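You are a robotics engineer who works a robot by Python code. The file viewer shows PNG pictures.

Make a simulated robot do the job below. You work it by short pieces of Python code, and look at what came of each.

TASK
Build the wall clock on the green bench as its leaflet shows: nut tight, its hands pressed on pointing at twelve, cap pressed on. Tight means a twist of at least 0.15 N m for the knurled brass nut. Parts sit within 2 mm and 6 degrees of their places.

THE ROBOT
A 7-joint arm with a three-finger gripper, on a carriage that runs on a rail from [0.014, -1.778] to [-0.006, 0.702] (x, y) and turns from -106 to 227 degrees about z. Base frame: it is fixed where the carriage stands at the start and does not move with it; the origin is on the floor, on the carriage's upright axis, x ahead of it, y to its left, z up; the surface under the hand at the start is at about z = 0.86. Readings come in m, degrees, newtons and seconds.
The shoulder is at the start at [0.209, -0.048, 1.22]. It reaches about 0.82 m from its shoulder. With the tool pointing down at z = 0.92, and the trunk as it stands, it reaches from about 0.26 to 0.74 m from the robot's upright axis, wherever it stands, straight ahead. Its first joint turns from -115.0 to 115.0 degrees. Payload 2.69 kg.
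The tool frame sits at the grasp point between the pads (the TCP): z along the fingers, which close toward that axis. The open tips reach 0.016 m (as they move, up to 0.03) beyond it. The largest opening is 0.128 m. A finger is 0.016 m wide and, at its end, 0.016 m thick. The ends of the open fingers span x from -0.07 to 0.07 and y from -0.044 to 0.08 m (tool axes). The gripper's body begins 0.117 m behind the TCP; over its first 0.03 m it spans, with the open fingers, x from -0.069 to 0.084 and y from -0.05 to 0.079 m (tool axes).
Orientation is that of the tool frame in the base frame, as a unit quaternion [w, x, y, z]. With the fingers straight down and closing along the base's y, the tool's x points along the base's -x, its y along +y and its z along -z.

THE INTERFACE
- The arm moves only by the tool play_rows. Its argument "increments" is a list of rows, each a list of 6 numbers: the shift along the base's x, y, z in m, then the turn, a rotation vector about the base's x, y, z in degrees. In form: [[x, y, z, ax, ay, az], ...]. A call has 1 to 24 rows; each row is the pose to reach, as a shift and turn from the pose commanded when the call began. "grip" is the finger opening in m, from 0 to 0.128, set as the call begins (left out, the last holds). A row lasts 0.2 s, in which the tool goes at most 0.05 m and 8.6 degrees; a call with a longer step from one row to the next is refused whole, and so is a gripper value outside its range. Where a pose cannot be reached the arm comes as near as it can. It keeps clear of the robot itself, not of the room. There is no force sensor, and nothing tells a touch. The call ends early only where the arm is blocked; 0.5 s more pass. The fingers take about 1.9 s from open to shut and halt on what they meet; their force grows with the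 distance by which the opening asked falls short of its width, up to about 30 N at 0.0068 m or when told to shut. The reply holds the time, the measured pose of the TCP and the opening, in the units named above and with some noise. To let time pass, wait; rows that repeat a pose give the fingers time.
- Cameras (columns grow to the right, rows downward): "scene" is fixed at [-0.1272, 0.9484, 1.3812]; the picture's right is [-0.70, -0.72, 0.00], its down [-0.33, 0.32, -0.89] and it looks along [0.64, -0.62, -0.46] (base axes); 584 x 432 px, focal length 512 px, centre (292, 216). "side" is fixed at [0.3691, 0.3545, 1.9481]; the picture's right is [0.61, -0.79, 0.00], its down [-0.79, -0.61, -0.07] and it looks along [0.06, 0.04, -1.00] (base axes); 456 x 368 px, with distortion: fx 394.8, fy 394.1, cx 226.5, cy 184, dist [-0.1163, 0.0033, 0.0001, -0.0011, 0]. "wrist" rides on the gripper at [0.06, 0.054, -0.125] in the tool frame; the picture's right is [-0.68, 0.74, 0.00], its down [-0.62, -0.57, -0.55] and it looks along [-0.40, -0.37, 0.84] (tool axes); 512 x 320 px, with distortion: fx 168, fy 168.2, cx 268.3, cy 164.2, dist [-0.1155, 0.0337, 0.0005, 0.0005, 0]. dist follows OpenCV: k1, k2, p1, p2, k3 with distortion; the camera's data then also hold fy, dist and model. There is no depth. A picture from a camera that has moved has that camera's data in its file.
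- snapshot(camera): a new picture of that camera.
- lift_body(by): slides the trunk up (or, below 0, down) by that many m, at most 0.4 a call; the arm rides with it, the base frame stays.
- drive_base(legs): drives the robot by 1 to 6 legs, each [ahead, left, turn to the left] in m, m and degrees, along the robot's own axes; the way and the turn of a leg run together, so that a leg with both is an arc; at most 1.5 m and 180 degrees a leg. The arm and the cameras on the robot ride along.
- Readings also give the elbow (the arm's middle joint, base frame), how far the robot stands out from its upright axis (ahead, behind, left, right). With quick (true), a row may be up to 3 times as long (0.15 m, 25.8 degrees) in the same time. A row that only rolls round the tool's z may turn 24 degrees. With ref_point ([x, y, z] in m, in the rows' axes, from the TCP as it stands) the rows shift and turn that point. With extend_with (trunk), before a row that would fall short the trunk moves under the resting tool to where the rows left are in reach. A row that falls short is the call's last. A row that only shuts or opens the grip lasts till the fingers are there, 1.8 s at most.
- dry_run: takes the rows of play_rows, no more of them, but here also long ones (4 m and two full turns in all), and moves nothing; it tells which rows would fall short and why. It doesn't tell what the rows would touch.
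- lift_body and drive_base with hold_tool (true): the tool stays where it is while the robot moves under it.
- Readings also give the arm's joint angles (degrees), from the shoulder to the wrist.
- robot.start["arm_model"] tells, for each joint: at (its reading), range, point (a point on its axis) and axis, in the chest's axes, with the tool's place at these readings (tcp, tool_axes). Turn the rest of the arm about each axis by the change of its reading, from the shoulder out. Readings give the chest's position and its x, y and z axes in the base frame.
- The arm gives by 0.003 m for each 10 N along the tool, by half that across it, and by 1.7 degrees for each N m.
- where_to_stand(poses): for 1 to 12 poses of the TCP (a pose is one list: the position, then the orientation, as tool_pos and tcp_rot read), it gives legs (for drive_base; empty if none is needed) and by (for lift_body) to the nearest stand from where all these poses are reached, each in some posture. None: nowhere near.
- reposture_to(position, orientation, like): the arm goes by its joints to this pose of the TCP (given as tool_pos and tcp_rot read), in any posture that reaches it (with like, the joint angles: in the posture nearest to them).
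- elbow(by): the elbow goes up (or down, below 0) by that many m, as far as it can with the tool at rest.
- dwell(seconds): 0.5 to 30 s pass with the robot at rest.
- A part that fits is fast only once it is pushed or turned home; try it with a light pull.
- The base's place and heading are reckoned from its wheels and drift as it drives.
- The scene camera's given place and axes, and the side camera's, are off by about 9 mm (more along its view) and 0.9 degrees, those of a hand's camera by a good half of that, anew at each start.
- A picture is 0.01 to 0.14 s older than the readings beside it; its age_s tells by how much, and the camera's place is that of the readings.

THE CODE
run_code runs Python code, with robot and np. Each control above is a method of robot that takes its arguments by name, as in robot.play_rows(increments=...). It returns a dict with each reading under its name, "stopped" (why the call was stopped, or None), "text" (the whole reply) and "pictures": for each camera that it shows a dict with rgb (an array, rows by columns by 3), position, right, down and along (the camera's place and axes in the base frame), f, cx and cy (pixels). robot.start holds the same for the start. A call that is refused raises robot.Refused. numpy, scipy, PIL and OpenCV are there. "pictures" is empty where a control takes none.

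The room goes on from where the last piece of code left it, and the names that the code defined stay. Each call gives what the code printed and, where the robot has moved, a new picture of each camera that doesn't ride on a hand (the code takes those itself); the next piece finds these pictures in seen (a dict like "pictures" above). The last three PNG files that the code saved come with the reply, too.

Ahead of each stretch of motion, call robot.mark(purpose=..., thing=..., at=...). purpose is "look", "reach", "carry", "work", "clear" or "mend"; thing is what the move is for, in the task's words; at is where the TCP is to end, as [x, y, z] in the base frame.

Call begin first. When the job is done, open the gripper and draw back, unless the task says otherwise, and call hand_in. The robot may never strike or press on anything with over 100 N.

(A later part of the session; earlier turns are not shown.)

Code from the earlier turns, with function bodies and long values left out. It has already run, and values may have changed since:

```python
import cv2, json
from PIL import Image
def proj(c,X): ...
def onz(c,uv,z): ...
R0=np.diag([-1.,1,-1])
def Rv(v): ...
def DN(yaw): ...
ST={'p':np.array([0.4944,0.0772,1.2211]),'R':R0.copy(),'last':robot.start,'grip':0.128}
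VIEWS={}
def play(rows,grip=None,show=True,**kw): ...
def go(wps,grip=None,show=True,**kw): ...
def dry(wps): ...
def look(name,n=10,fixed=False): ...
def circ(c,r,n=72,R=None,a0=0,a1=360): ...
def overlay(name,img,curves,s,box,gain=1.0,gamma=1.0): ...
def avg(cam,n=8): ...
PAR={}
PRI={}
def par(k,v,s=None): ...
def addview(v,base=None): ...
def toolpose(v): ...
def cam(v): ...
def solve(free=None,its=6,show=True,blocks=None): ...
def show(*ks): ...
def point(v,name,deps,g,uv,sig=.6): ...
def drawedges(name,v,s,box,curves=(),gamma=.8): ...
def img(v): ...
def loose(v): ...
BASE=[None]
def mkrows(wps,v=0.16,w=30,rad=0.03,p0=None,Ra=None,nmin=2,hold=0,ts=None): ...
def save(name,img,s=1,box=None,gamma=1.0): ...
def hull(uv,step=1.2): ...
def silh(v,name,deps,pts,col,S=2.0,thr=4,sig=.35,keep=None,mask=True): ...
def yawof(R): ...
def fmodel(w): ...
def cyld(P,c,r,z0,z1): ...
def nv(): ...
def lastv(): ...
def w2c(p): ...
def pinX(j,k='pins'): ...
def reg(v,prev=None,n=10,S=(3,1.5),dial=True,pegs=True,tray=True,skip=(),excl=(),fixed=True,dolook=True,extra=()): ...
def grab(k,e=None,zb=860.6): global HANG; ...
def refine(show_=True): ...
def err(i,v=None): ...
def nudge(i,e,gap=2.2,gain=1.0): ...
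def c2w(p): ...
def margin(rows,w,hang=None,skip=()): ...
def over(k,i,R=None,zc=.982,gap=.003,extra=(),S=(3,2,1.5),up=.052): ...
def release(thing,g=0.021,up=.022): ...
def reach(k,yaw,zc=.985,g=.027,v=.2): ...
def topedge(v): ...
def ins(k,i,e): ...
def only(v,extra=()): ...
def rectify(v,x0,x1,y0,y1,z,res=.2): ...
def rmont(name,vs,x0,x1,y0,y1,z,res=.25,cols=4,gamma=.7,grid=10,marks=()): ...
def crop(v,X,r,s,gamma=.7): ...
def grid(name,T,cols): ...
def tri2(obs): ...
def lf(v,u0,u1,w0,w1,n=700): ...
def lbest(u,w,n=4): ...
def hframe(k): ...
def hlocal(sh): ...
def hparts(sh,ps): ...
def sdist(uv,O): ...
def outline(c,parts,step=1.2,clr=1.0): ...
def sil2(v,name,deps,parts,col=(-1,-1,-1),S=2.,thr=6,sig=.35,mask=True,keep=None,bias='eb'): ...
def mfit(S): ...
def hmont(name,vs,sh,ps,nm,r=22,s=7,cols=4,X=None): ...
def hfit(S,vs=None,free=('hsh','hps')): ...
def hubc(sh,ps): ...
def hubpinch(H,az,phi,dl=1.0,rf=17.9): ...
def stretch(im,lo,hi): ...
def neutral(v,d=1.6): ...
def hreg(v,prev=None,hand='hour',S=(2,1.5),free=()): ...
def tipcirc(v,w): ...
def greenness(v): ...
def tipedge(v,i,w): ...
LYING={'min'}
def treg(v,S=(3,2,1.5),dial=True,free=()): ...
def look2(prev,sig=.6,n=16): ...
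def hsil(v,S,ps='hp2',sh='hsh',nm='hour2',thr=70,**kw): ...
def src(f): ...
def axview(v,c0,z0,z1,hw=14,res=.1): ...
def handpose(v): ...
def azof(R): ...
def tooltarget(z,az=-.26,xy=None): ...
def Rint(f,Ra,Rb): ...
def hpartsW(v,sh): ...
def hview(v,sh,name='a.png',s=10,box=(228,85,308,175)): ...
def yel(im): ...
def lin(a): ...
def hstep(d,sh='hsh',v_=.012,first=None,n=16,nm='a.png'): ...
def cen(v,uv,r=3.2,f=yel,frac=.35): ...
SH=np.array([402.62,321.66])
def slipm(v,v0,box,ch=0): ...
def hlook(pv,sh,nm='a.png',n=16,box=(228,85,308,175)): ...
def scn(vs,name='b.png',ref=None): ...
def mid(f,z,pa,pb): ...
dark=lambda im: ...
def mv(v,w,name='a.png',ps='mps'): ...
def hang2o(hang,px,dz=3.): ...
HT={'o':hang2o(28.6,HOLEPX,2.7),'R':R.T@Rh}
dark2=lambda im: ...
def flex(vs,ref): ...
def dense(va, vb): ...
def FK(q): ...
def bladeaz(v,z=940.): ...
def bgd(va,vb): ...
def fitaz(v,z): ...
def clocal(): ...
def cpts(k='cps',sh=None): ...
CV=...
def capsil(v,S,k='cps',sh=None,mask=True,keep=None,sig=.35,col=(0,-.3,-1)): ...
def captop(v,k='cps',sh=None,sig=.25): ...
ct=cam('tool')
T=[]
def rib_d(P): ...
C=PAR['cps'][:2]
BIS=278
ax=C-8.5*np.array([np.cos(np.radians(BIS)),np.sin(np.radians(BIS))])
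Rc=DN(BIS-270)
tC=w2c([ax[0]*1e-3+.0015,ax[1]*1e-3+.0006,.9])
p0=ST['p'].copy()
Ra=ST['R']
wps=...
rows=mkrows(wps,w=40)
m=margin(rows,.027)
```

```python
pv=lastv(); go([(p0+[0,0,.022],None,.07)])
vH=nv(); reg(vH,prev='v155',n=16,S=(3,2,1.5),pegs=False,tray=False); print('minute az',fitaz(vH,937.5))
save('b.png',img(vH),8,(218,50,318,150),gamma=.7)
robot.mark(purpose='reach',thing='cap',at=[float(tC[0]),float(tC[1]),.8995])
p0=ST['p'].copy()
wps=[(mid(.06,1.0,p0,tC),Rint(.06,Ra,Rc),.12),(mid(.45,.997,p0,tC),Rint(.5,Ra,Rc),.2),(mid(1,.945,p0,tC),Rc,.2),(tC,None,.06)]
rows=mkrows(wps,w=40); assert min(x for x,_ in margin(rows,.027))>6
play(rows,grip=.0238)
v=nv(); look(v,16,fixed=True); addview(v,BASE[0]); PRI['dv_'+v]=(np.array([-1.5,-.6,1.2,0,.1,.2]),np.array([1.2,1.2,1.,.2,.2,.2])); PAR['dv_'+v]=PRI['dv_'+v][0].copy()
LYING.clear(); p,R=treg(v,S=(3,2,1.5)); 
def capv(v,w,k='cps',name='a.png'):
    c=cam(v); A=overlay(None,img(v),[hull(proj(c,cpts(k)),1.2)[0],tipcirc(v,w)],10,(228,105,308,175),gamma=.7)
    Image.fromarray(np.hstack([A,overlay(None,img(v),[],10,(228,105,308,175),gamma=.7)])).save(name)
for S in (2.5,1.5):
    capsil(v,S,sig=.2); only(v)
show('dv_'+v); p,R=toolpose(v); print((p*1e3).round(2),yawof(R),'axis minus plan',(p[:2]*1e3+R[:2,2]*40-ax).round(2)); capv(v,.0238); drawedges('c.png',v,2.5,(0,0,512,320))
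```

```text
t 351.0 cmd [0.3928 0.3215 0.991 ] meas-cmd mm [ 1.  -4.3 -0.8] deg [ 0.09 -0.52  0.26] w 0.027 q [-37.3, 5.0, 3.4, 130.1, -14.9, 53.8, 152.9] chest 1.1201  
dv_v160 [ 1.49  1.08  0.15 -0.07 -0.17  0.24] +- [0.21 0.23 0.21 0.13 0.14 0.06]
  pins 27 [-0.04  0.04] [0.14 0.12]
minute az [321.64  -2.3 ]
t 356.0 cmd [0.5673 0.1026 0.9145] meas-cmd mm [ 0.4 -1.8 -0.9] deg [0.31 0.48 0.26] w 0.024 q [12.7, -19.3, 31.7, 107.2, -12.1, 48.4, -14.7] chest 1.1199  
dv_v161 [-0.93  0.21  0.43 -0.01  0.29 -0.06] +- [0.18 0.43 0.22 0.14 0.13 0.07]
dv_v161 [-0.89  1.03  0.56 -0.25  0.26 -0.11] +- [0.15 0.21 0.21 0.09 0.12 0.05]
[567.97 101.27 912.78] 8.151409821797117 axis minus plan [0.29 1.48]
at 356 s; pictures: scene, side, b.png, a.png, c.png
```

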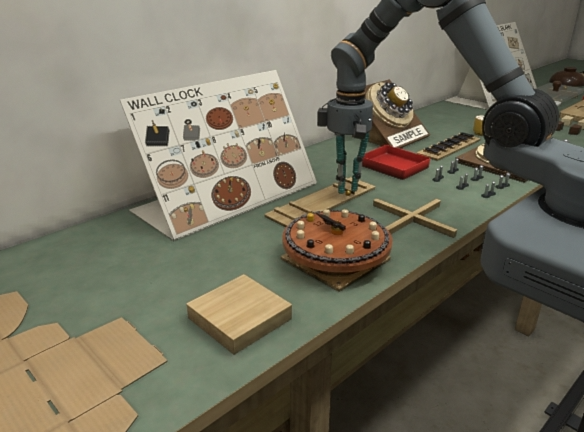

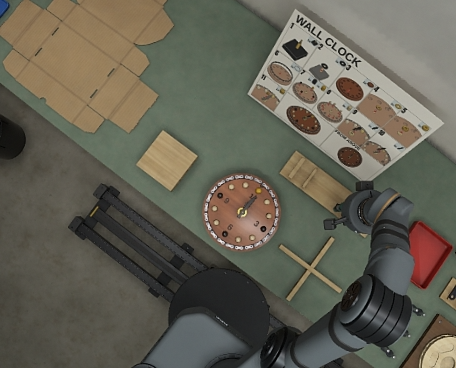

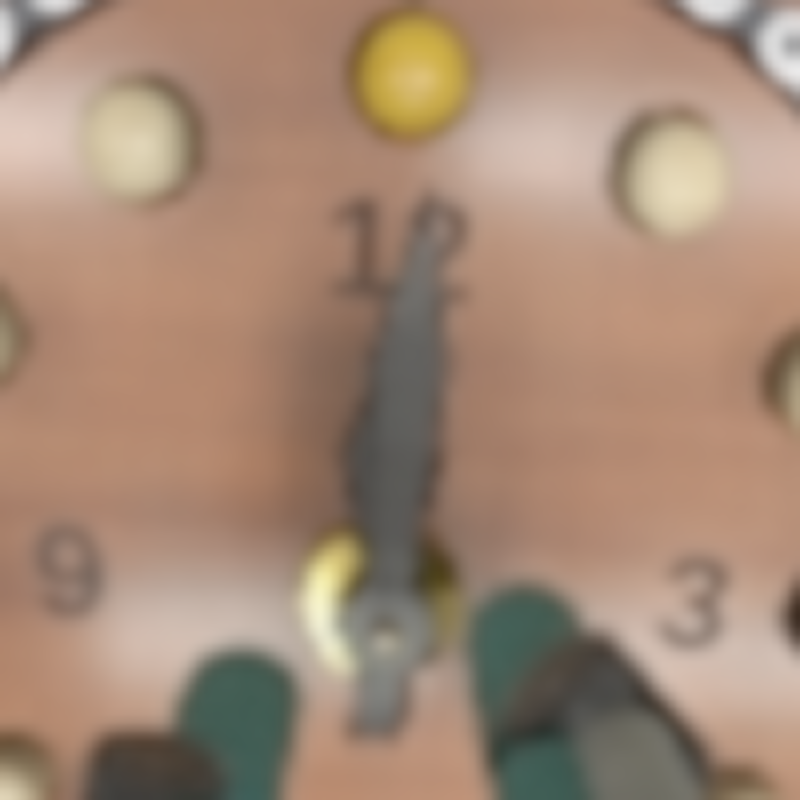

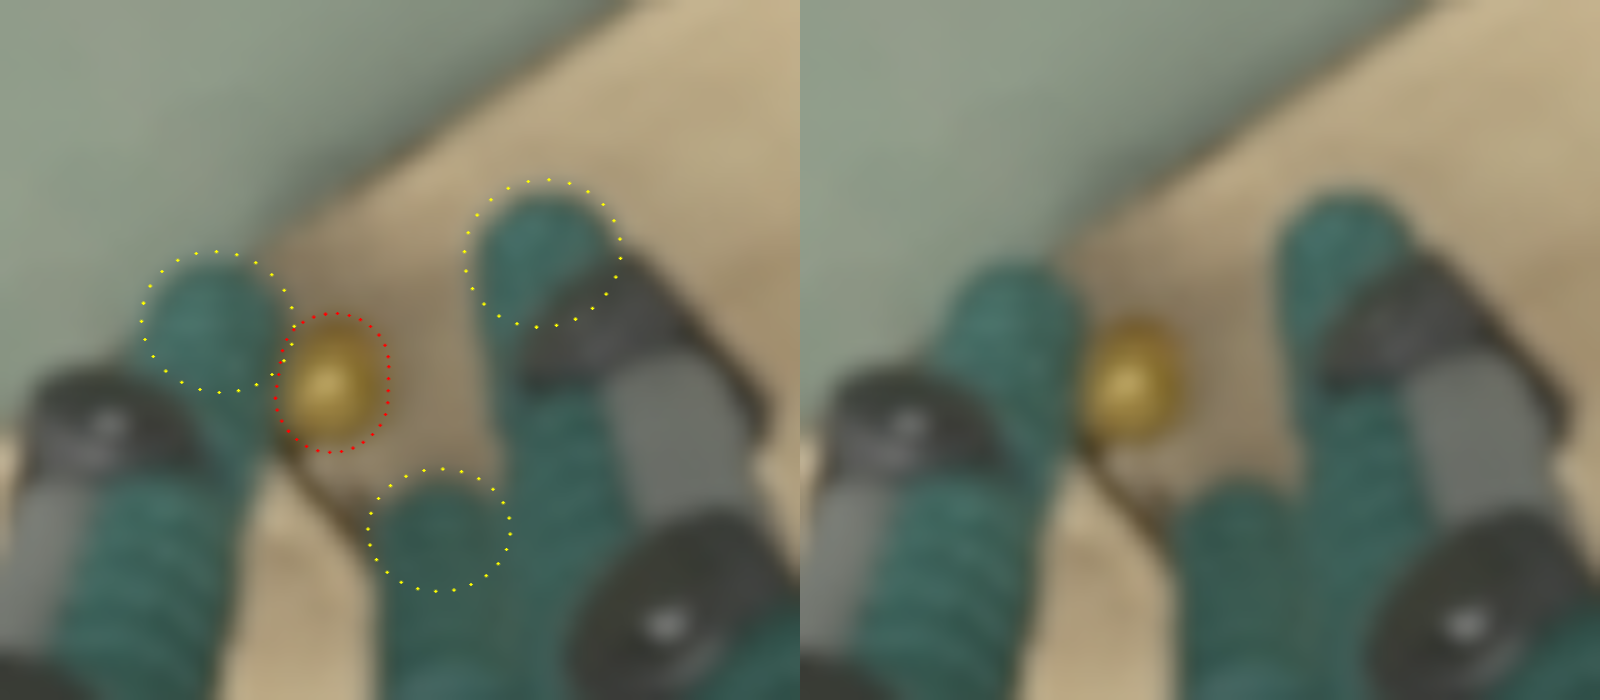

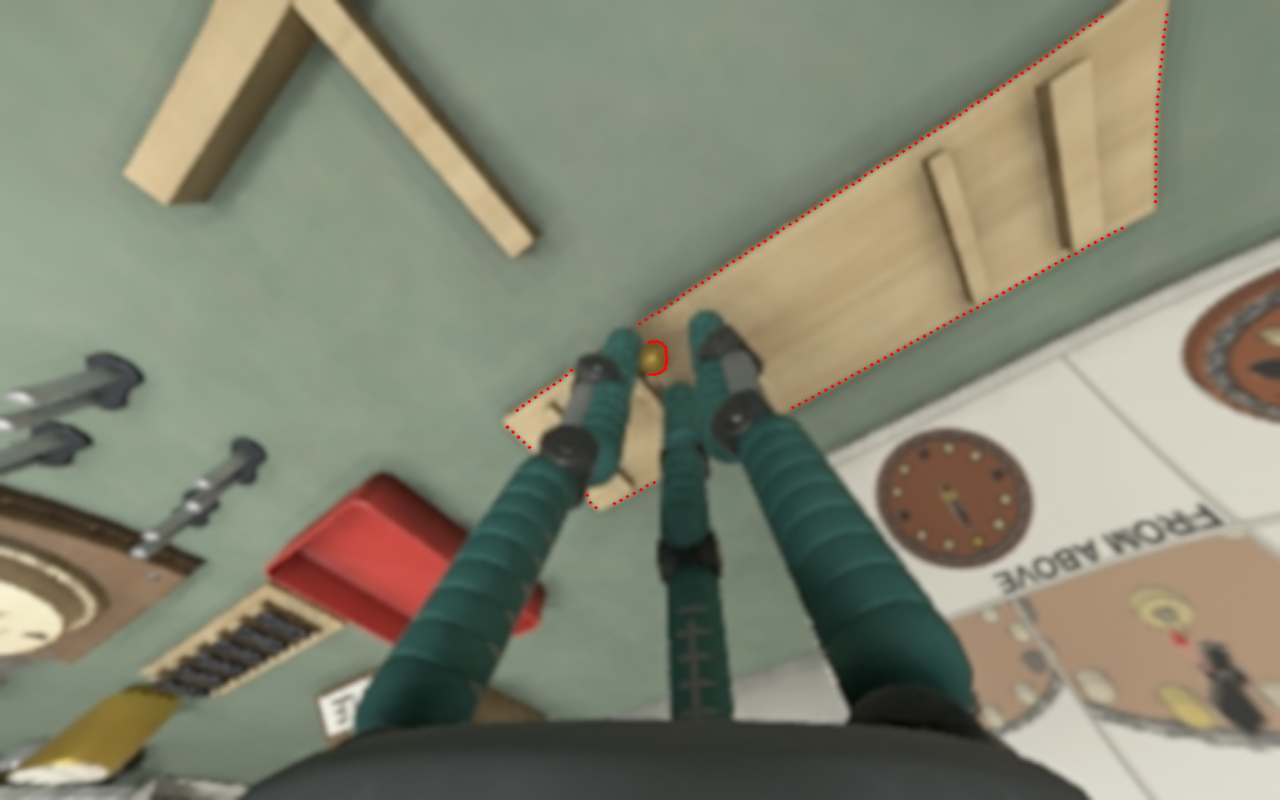

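```python
p0=ST['p'].copy(); d=np.array([-.25,-1.2,0])*1e-3; pv=lastv()
go([(p0+d+[0,0,-.004],None,.012),(p0+d+[0,0,-.0148],None,.02)])
v=look2(pv); p,R=treg(v,S=(2.5,1.5))
for S in (2.5,1.5):
    capsil(v,S,sig=.2); only(v)
show('dv_'+v); p,R=toolpose(v); print((p*1e3).round(2),yawof(R),'axis minus plan',(p[:2]*1e3+R[:2,2]*25-ax).round(2)); capv(v,.0238)
print('cap in tool',(R.T@(PAR['cps']-p*1e3)).round(2))
```

```text
t 357.7 cmd [0.567  0.1014 0.8997] meas-cmd mm [ 1.4 -2.9 -1.2] deg [0.31 0.48 0.26] w 0.024 q [12.9, -19.2, 33.6, 108.0, -11.2, 45.1, -14.0] chest 1.1199  
dv_v162 [-0.76  0.08  0.69 -0.29  0.26 -0.17] +- [0.12 0.25 0.17 0.08 0.08 0.05]
dv_v162 [-0.74  0.08  0.7  -0.29  0.26 -0.16] +- [0.11 0.16 0.16 0.06 0.08 0.04]
[567.91  99.19 898.12] 8.096722270672316 axis minus plan [ 0.26 -0.62]
cap in tool [ 0.17 -7.85 30.71]
at 358 s; pictures: scene, side, a.png
```

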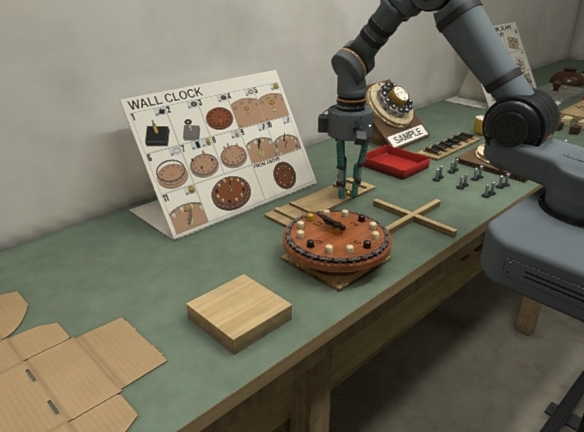

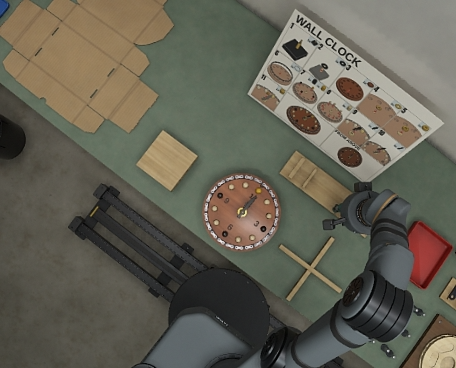

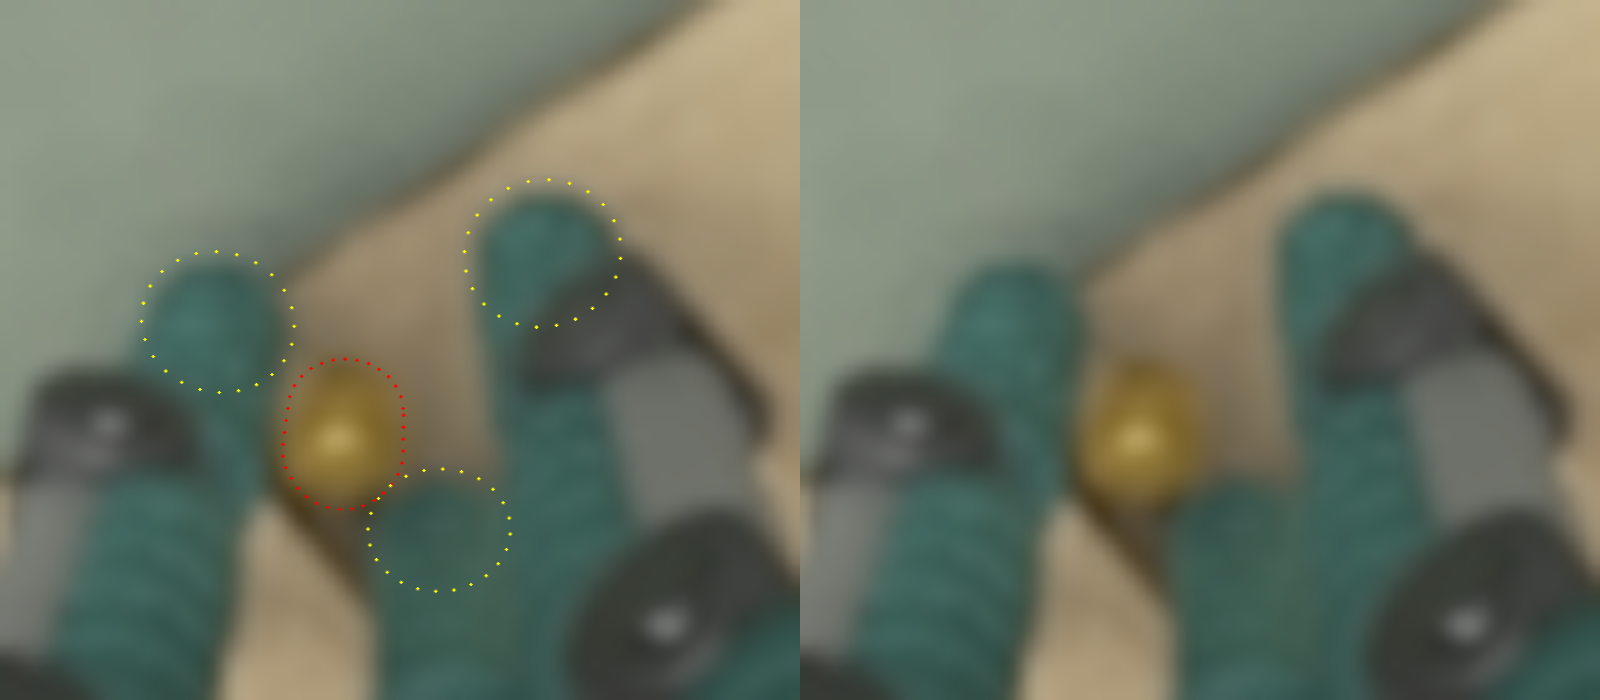

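```python
pv=lastv(); play([(ST['p']+[-.0002,.0007,-.0002],ST['R'])],grip=.010)
v=look2(pv); p,R=treg(v,S=(2.5,1.5)); par('cp2',PAR['cps'].copy(),[2,2,.05])
for S in (2.5,1.5):
    capsil(v,S,k='cp2',sig=.2,mask=False,keep=lambda P,n:(n[:,0]>-.45),col=None); solve(free=['cp2'],blocks=lambda k:k==('e',v,'cap'),show=False)
show('cps','cp2'); print('cap in tool',(R.T@(PAR['cp2']-p*1e3)).round(2)); capv(v,.017,'cp2')
```

```text
t 362.8 cmd [0.5668 0.1021 0.8995] meas-cmd mm [ 1.3 -3.6 -0.9] deg [0.31 0.48 0.26] w 0.016 q [12.9, -19.2, 33.6, 108.0, -11.2, 45.1, -14.0] chest 1.1199  
dv_v163 [-0.83 -0.61  1.03 -0.32  0.26 -0.18] +- [0.12 0.25 0.16 0.08 0.08 0.05]
cps [568.77  91.39 867.41] +- [0.08 0.09 0.23]
cp2 [568.75  92.58 867.41] +- [0.16 0.15 0.05]
cap in tool [-0.27 -6.7  30.84]
at 374 s; pictures: scene, side, a.png
```

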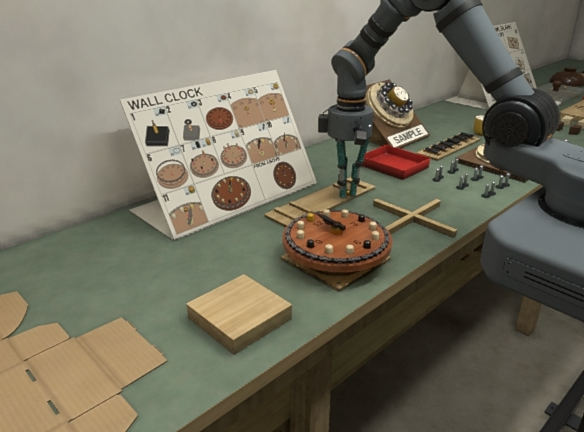

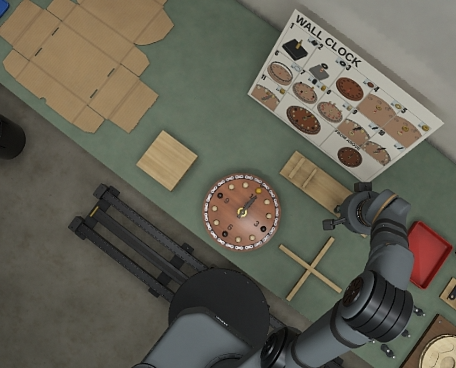

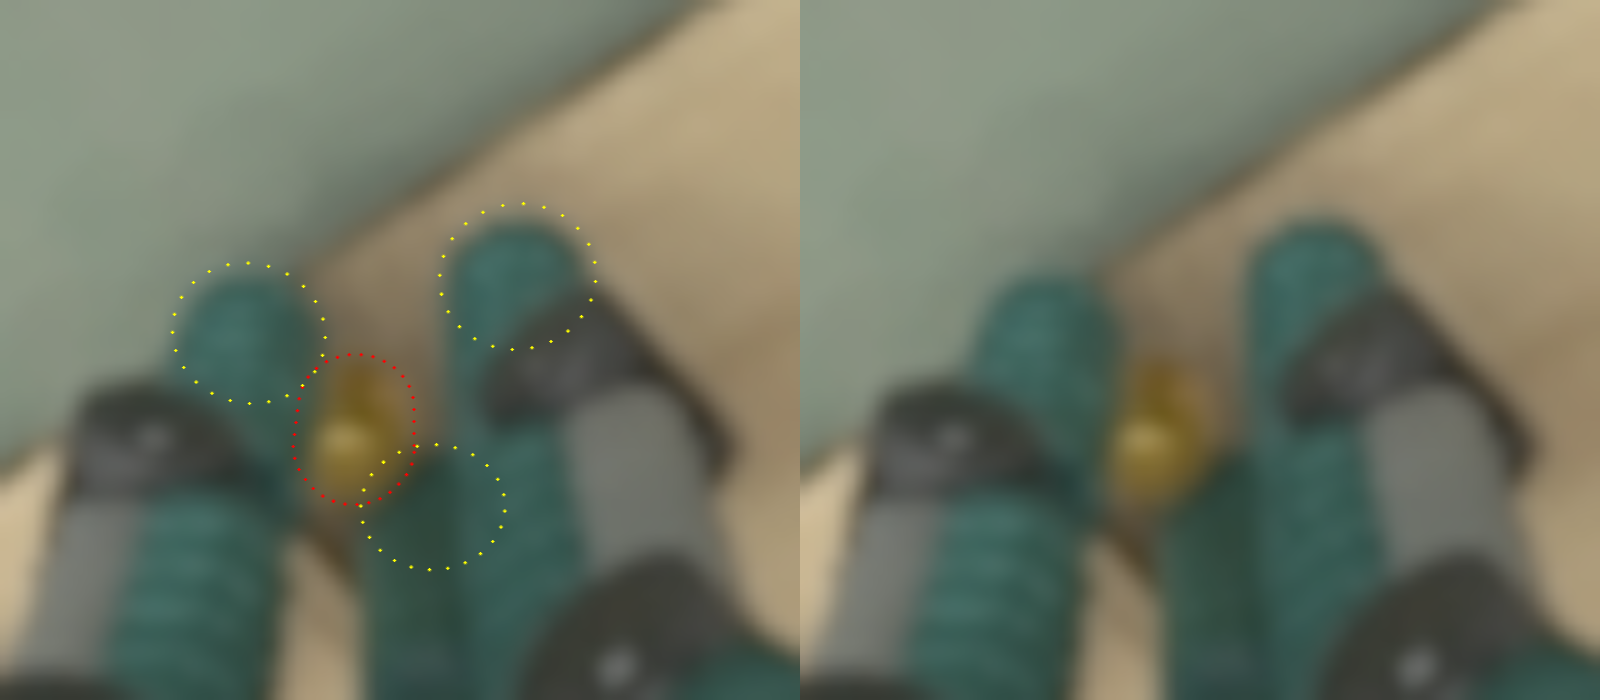

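```python
r=robot.snapshot(camera='wrist'); print({k:r[k] for k in r if k not in('pictures','text')}); print(r['text'][:600])
ims=[]; ts=[]
for i in range(4):
    p_=avg('wrist',5); ims.append(p_['rgb']); r=robot.snapshot(camera='wrist'); ts.append((r.get('time_s'),r.get('width')))
print(ts)
grid('a.png',[overlay(None,im,[],7,(238,118,298,172),gamma=.7) for im in [img('v162'),img('v163')]+ims],3)
```

```text
{'stopped': None, 'taken': ''}
taken
[(None, None), (None, None), (None, None), (None, None)]
at 387 s; pictures: a.png
```

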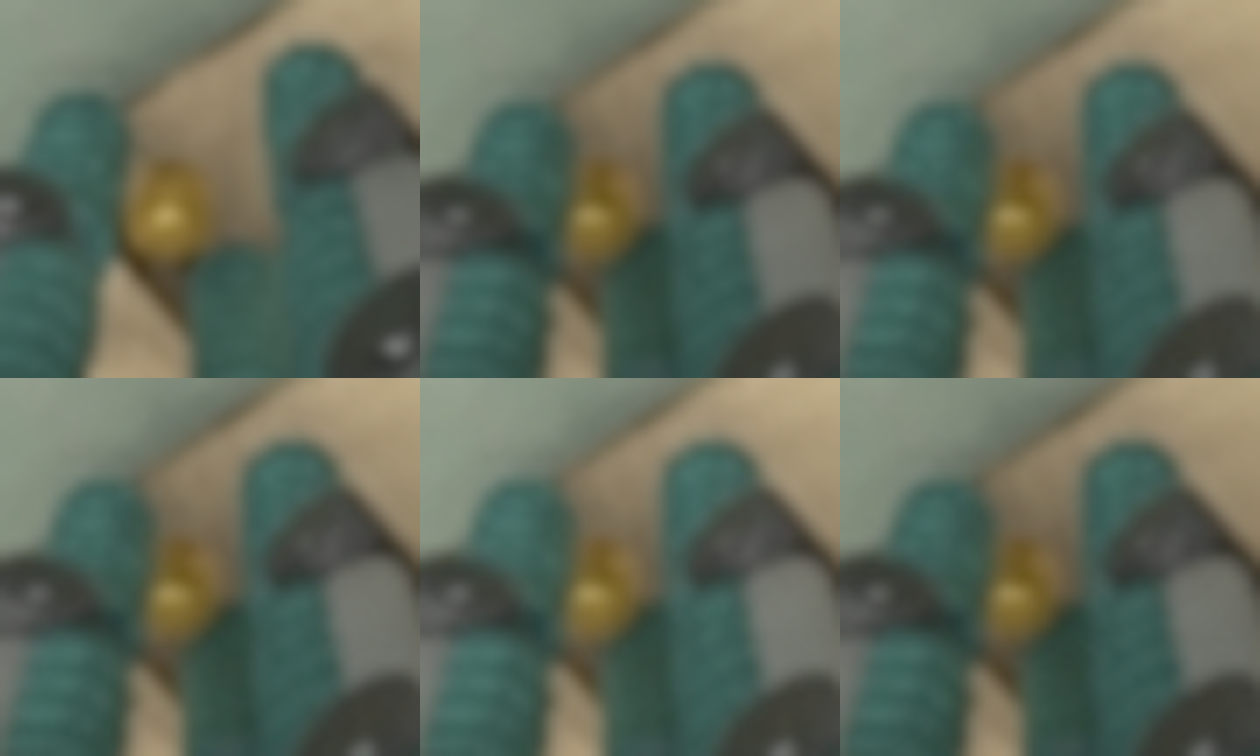

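```python
robot.mark(purpose='carry',thing='cap',at=[.410,.317,.971])
pv=lastv(); go([(ST['p']+[0,0,.02],None,.04)])
v=look2(pv,sig=1.,n=10); p,R=treg(v,S=(2.5,1.5)); print((p*1e3).round(2))
p2,R2=toolpose('v163'); CT=R2.T@(PAR['cp2']-p2*1e3); print(CT.round(2))
ct=cam('tool'); cur=hull(proj(ct,(clocal()@R0+CT)*1e-3),1.2)[0]
grid('a.png',[overlay(None,img(w_),c_,16,(246,130,282,164),gamma=.7) for c_ in ([],[cur]) for w_ in ('v162',pv,v)],3)
u=proj(cam('scene'),[.569,.092,.88])[0]; box=(int(u[0])-20,int(u[1])-22,int(u[0])+20,int(u[1])+14)
grid('b.png',[overlay(None,img('scene@'+w_),[],13,box,gamma=.7) for w_ in ('v162',pv,v)],3)
```

```text
t 388.5 cmd [0.5668 0.1021 0.9195] meas-cmd mm [ 0.3 -3.7 -0.6] deg [0.31 0.48 0.02] w 0.016 q [12.8, -19.1, 30.8, 107.0, -12.5, 49.6, -15.3] chest 1.1199  
dv_v164 [-1.36 -0.53  1.45 -0.28  0.27 -0.17] +- [0.15 0.29 0.19 0.09 0.09 0.05]
[567.04  99.18 918.67]
[-0.27 -6.7  30.84]
at 396 s; pictures: scene, side, a.png, b.png
```

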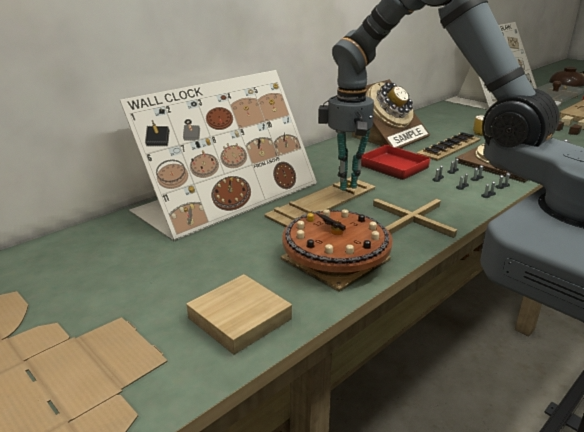

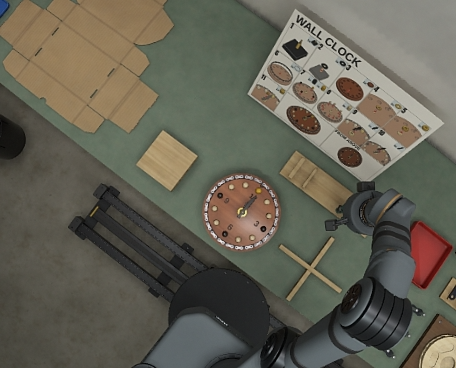

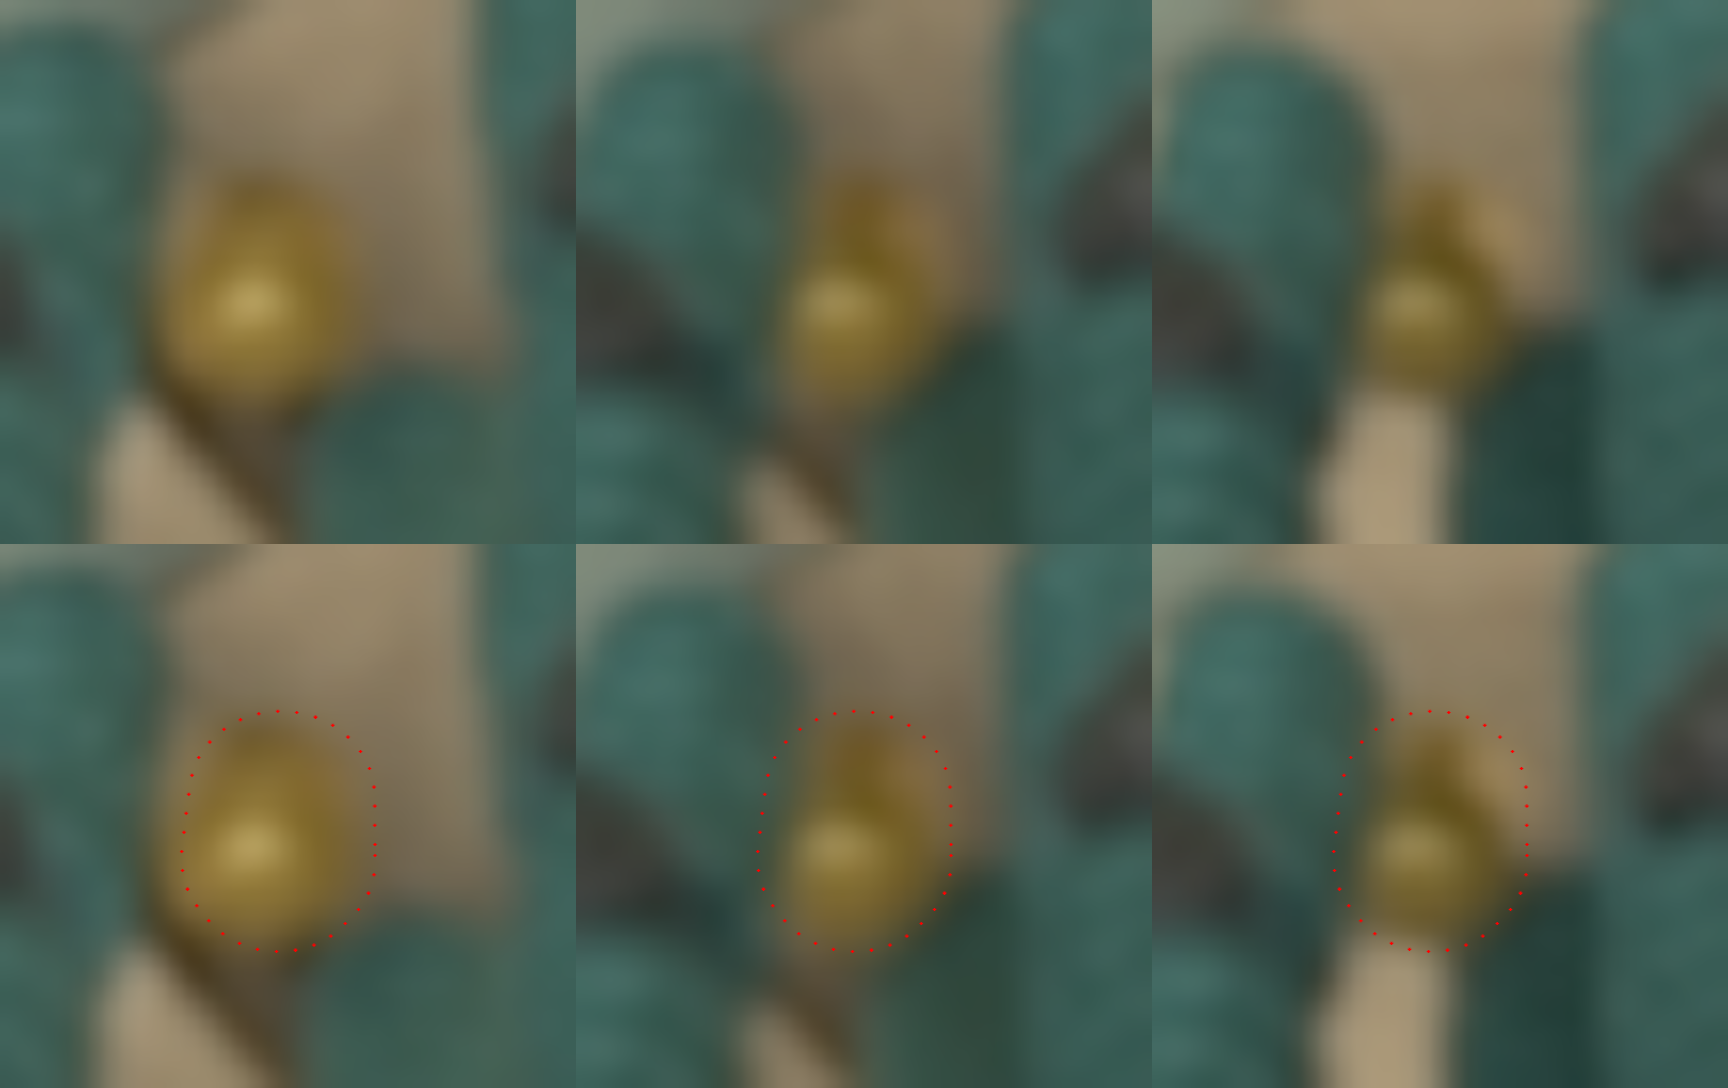

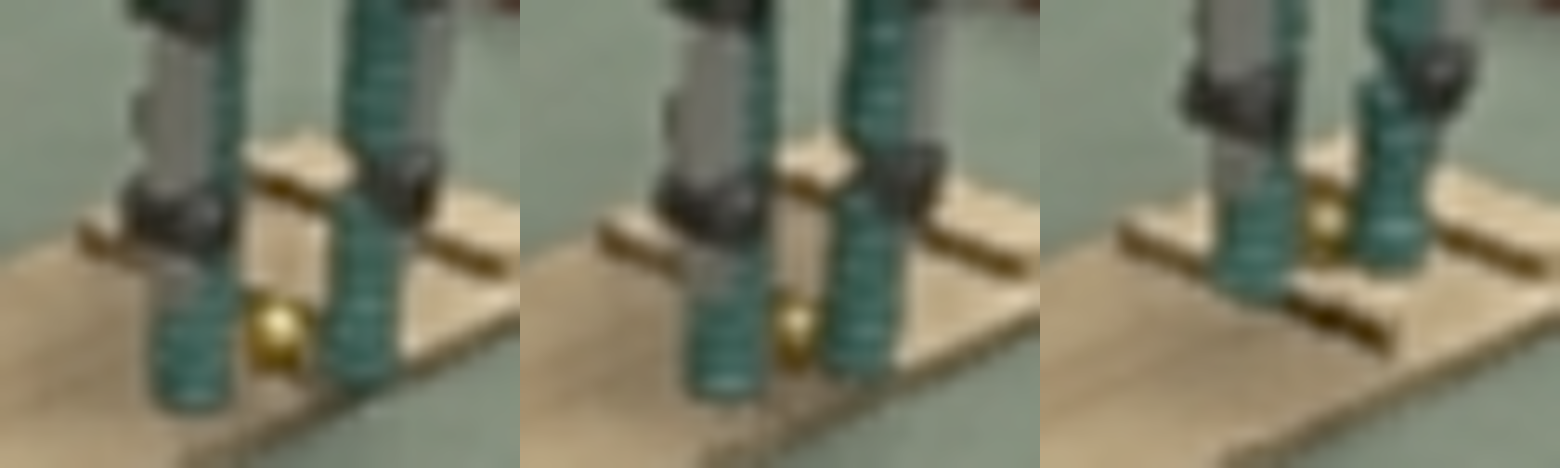

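```python
HTm=dict(HT); HT={'o':np.array([-.05,-6.5,30.3]),'R':R0.T.copy()}
Rw=DN(-123); pw=np.r_[SH,950]-Rw@HT['o']; t=w2c(pw*1e-3)-np.array([.9,1.2,.4])*1e-3; Rt=Rv(PAR[BASE[0]][3:]).T@Rw; Rt=Rv([0.07,.15,0])@Rt
p0=ST['p']; Ra=ST['R']
wps=[(p0+[0,0,.02],None,.1),(mid(.15,.975,p0,t),Rint(.14,Ra,Rt),.18),(mid(.5,.997,p0,t),Rint(.5,Ra,Rt),.2),(mid(1,.997,p0,t),Rt,.19),(t,None,.04)]
rows=mkrows(wps,w=40); m=margin(rows,.016); print(len(rows),m[1::2]); assert min(x for x,_ in m[:-6])>9
txt=dry([(r[0],r[1]) for r in rows[::2]]+[rows[-1]]); print(txt); assert 'every row' in txt
robot.mark(purpose='carry',thing='cap',at=[float(t[0]),float(t[1]),float(t[2]-.009)])
play(rows)
def clook(pv,n=14,ns=8):
    v=nv(); look(v,n,fixed=False); VIEWS[v]['scene']=avg('scene',ns); VIEWS[v]['side']=avg('side',1); addview(v,BASE[0]); loose(v)
    reg(v,prev=pv,S=(3,2,1.5),pegs=False,tray=False,dolook=False)
    o,Rh=handpose(v); print(v,'cap',o.round(2),'err',(o[:2]-SH).round(2))
    c=cam(v); cur=[hull(proj(c,(clocal()+o)*1e-3),1.2)[0],proj(c,circ(np.r_[SH,945.5]*1e-3,.0016,8))]
    Image.fromarray(np.hstack([overlay(None,img(v),cu,16,(243,122,288,168),gamma=.7) for cu in (cur,[])])).save('a.png')
    cs=cam('scene'); u=proj(cs,[.4026,.3216,.945])[0]; box=(int(u[0])-14,int(u[1])-14,int(u[0])+14,int(u[1])+14)
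    cur=[hull(proj(cs,(clocal()+o)*1e-3),.5)[0],proj(cs,circ(np.r_[SH,945.5]*1e-3,.0016,8))]
    Image.fromarray(np.hstack([overlay(None,img('scene@'+w_),cu,20,box,gamma=.7) for w_,cu in ((v,cur),(v,[]),('v164',cur))])).save('b.png')
    return v
v=clook('v160')
```

```text
22 [(18.7, 'tray'), (31.3, 'tray'), (47.5, 'tray'), (61.4, 'tray'), (70.4, 'tray'), (75.1, 'tray'), (80.3, 'tray'), (74.9, 'dial'), (62.9, 'dial'), (53.8, 'dial'), (47.8, 'dial'), (38.2, 'h2'), (33.6, 'h2'), (33.5, 'h2'), (33.6, 'h2'), (33.5, 'h1'), (24.9, 'shaft'), (20.3, 'shaft'), (18.0, 'shaft'), (12.6, 'shaft'), (7.2, 'shaft'), (5.2, 'shaft')]
every row is in reach
t 403.7 cmd [0.4066 0.3203 0.9818] meas-cmd mm [ 1.2 -3.7 -1.5] deg [ 0.22 -0.53  0.23] w 0.016 q [-34.0, 1.7, 6.4, 128.7, -13.9, 52.1, 141.6] chest 1.1199  
dv_v165 [ 0.67  1.84  0.6  -0.05 -0.19  0.26] +- [0.19 0.21 0.21 0.13 0.14 0.07]
  pins 25 [-0.1   0.08] [0.12 0.12]
v165 cap [402.19 322.19 950.5 ] err [-0.43  0.53]
at 415 s; pictures: scene, side, a.png, b.png
```

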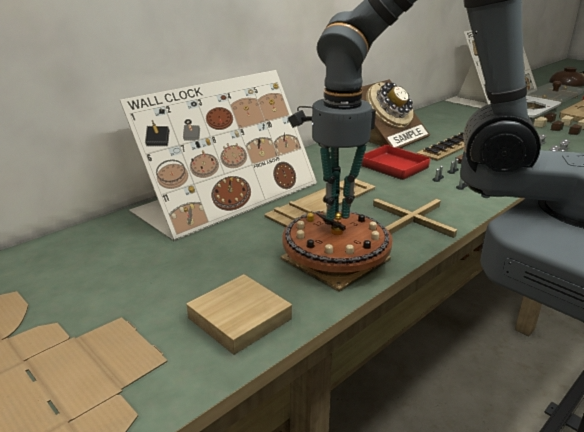

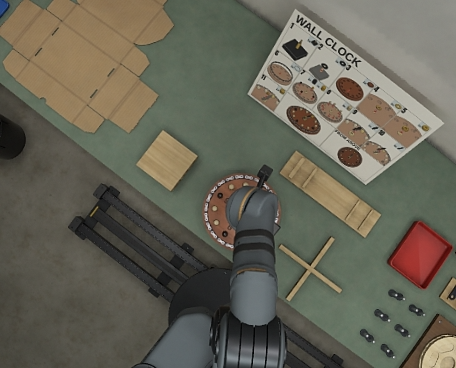

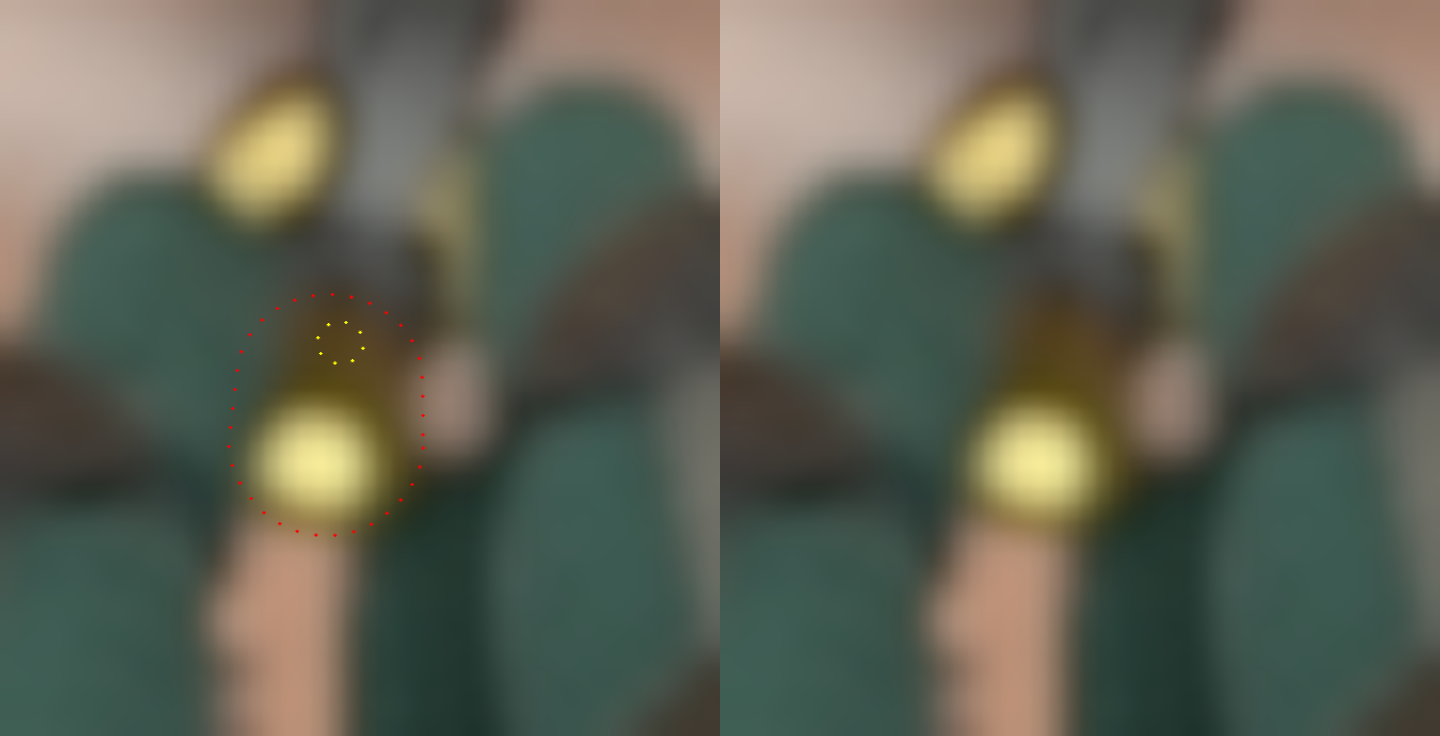

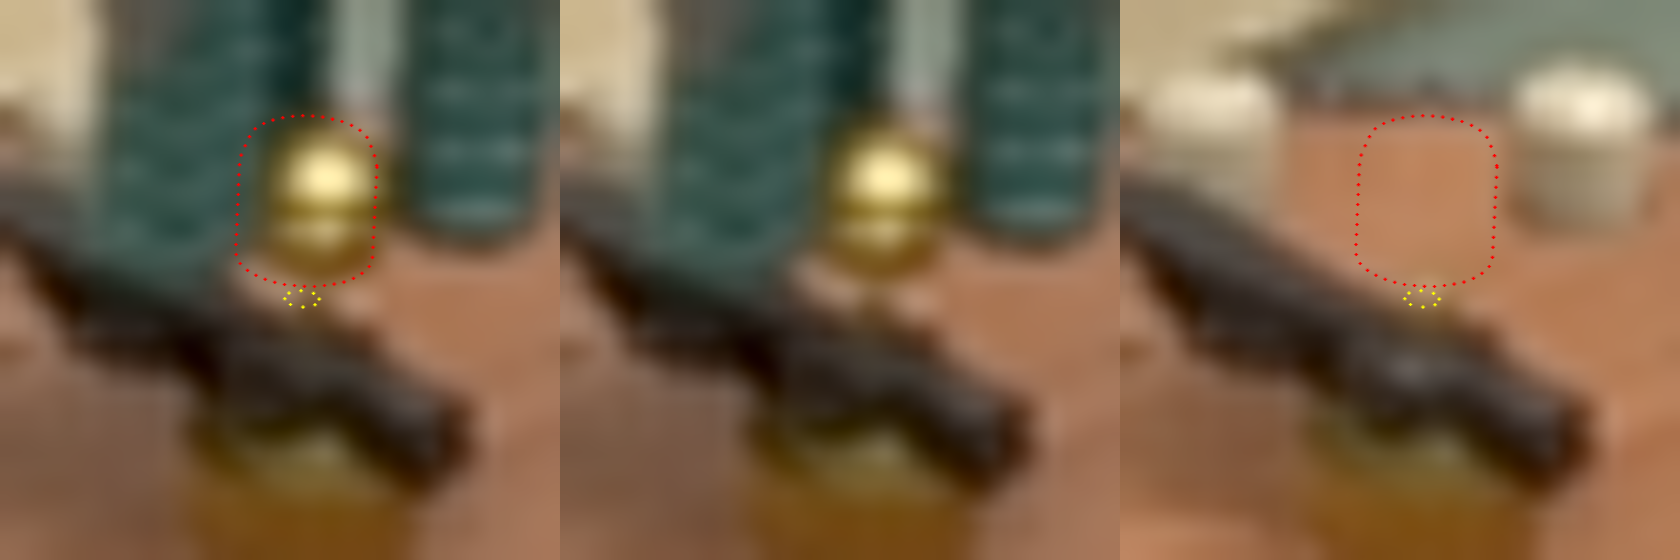

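```python
v='v165'; o,_=handpose(v); c=cam(v); cs=cam('scene')
u=cen(v,(262.4,150.5),4.5,f=lambda im:np.clip(im[...,1]-im[...,2]*.0-110,0,None)*(im[...,0]-im[...,2]>40)*(im[...,0]<im[...,1]*1.2),frac=.35)
print('top px',u.round(2),'model',proj(c,(o+[0,0,12.2])*1e-3).round(2),'offset',(onz(c,u,(o[2]+12.2)*1e-3)*1e3-o).round(2))
S_=np.asarray(img('scene@'+v),np.float32); S0_=np.asarray(img('scene@v164'),np.float32)
uc=proj(cs,(o+[0,0,5])*1e-3)[0]; un=proj(cs,np.r_[SH,925]*1e-3)[0]; ut=proj(cs,np.r_[SH,943.5]*1e-3)[0]; print(uc,un,ut)
np.set_printoptions(linewidth=220)
def dump(im,u,rx,ry,f,t):
    x0,y0=int(round(u[0])),int(round(u[1])); print(t); print('    ',' '.join('%4d'%x for x in range(x0-rx,x0+rx+1)))
    for y in range(y0-ry,y0+ry+1): print('%4d'%y,' '.join('%4d'%a for a in f(im[y,x0-rx:x0+rx+1])))
dump(S_,uc+[0,1.5],7,7,lambda a:a[:,0],'R'); dump(S_,uc+[0,1.5],7,7,lambda a:a[:,2],'B')
dump(S_,un+[0,2],9,2,lambda a:a[:,2],'nut B'); dump(S0_,ut,4,3,lambda a:a[:,2],'tip B, no cap')
```

```text
top px [262.34 150.46] model [[262.79 150.6 ]] offset [ 0.04  0.49 12.2 ]
[336.812  215.8234] [336.1464 230.1181] [336.5575 221.3965]
R
      330  331  332  333  334  335  336  337  338  339  340  341  342  343  344
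 210   26   26   25   25   27   15    7   19   59  115  113   68   27   28   39
 211   23   24   28   34   36   24   21   28   60  108  109   69   30   22   26
 212   31   32   31   28   30   24   40   64   93  119  124   80   35   23   23
 213   26   28   27   26   37   38   74  132  163  134  102   68   34   32   41
 214   23   25   32   33   41   53  118  216  251  202  116   52   25   25   27
 215   31   34   34   31   38   60  124  203  235  192  118   53   25   23   23
 216   26   27   29   30   43   57   87  122  140  111   78   49   33   37   48
 217   21   22   35   43   49   70  112  144  165  116   92   80   58   44   44
 218   36   38   42   49   66   76   86  100  108   86   88  117  116   91   81
 219   33   33   36   65  107  109   96   88   85   93  112  137  147  144  140
 220   28   32   36   52   93  126  132  105  114  141  147  142  146  144  142
 221   14   20   30   38   51   71   87   73   92  133  145  139  143  143  143
 222   11   11   14   22   31   34   48   51   53   69   88  126  144  144  143
 223   13    6   11   22   29   33   37   41   37   39   54  102  136  142  141
 224   33   16   10   20   20   22   31   36   36   38   44   64   96  123  134
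B
      330  331  332  333  334  335  336  337  338  339  340  341  342  343  344
 210   37   40   41   42   45   28   15   20   53  104  101   63   31   39   54
 211   37   39   44   52   51   31   17   13   35   78   83   55   30   32   41
 212   46   48   48   46   41   19   14   20   37   62   77   53   30   32   39
 213   41   44   44   42   41   18   22   56   76   52   40   34   26   41   57
 214   38   41   49   48   40   20   48  118  143  106   47   15   17   34   42
 215   46   50   51   44   33   22   48  101  126   96   49   16   16   31   38
 216   41   43   46   41   34   17   14   29   42   24   11    8   15   37   57
 217   36   37   49   48   32   25   41   60   78   37   25   27   22   22   32
 218   49   50   48   40   34   21   16   22   28    9   16   48   54   37   35
 219   40   39   33   44   63   46   25   14   11   16   32   55   64   65   65
 220   28   31   27   28   51   69   68   40   44   64   63   54   56   55   53
 221    8   14   22   22   23   31   39   21   34   66   67   53   53   50   51
 222    3    3    5   11   16   13   18   17   14   22   28   52   59   53   52
 223    0    0    1   12   18   20   21   22   17   13   16   46   64   60   54
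 224   11    0    0    7    8   11   19   24   25   25   23   29   46   60   61
nut B
      327  328  329  330  331  332  333  334  335  336  337  338  339  340  341  342  343  344  345
 230   35   36   34   30   22   14   11    8   12   17   19   18   20   20   10    1   12   38   50
 231   34   33   30   27   17   10   10    7    6    6    7    6    8    9    6   17   35   47   49
 232   33   31   28   26   17    8    9    7    6    5    6    4    6    5    8   16   38   44   45
 233   34   33   29   29   25   12    9    6    6    6    7    6    7    7    9   22   42   47   51
 234   35   37   36   35   32   29   20    9    7    8    9    9    9   12   23   35   45   51   52
tip B, no cap
      333  334  335  336  337  338  339  340  341
 218   67   63   63   61   58   58   56   57   58
 219   69   70   67   60   59   54   53   53   55
 220   36   47   61   65   74   55   57   60   58
 221   28   27   29   35   36   33   60   64   60
 222   20   25   21   23   23   19   24   31   57
 223   19   29   30   34   30   26   19   21   52
 224   15   20   37   53   41   37   31   27   33
at 415 s; pictures: none, as the robot has not moved
```

```python
p,R=toolpose('v165'); HT['o']=HT['o']+R.T@np.array([-.08,.42,0]); o,_=handpose('v165'); e=o[:2]-SH; print(HT['o'].round(2),e.round(2))
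robot.mark(purpose='work',thing='cap',at=[float(x) for x in ST['p']+[-e[0]*1e-3,-e[1]*1e-3,-.0095]])
p0=ST['p'].copy(); d=np.r_[-e*.85,0]*1e-3; pv=lastv()
go([(p0+d+[0,0,-.0022],None,.005),(p0+d+[0,0,-(o[2]-943.8)*1e-3],None,.006)])
v=clook(pv)
def toppx(v): return cen(v,(262.4,150.5),4.5,f=lambda im:np.clip(im[...,1]-110,0,None)*(im[...,0]-im[...,2]>40)*(im[...,0]<im[...,1]*1.2),frac=.35).round(2)
print('top px',toppx(v),'was',toppx('v165'))
```

```text
[ 0.26 -6.79 30.3 ] [-0.51  0.95]
t 417.4 cmd [0.407  0.3195 0.9751] meas-cmd mm [ 0.8 -4.2 -1.5] deg [ 0.27 -0.63  0.33] w 0.016 q [-34.0, 1.9, 7.3, 129.8, -13.2, 49.6, 142.0] chest 1.1199  
dv_v166 [ 1.09  1.46 -0.45 -0.04 -0.2   0.1 ] +- [0.17 0.19 0.2  0.12 0.14 0.07]
  pins 25 [-0.06  0.05] [0.11 0.12]
v166 cap [403.   321.48 942.74] err [ 0.38 -0.18]
top px [262.33 150.46] was [262.34 150.46]
at 429 s; pictures: scene, side, a.png, b.png
```

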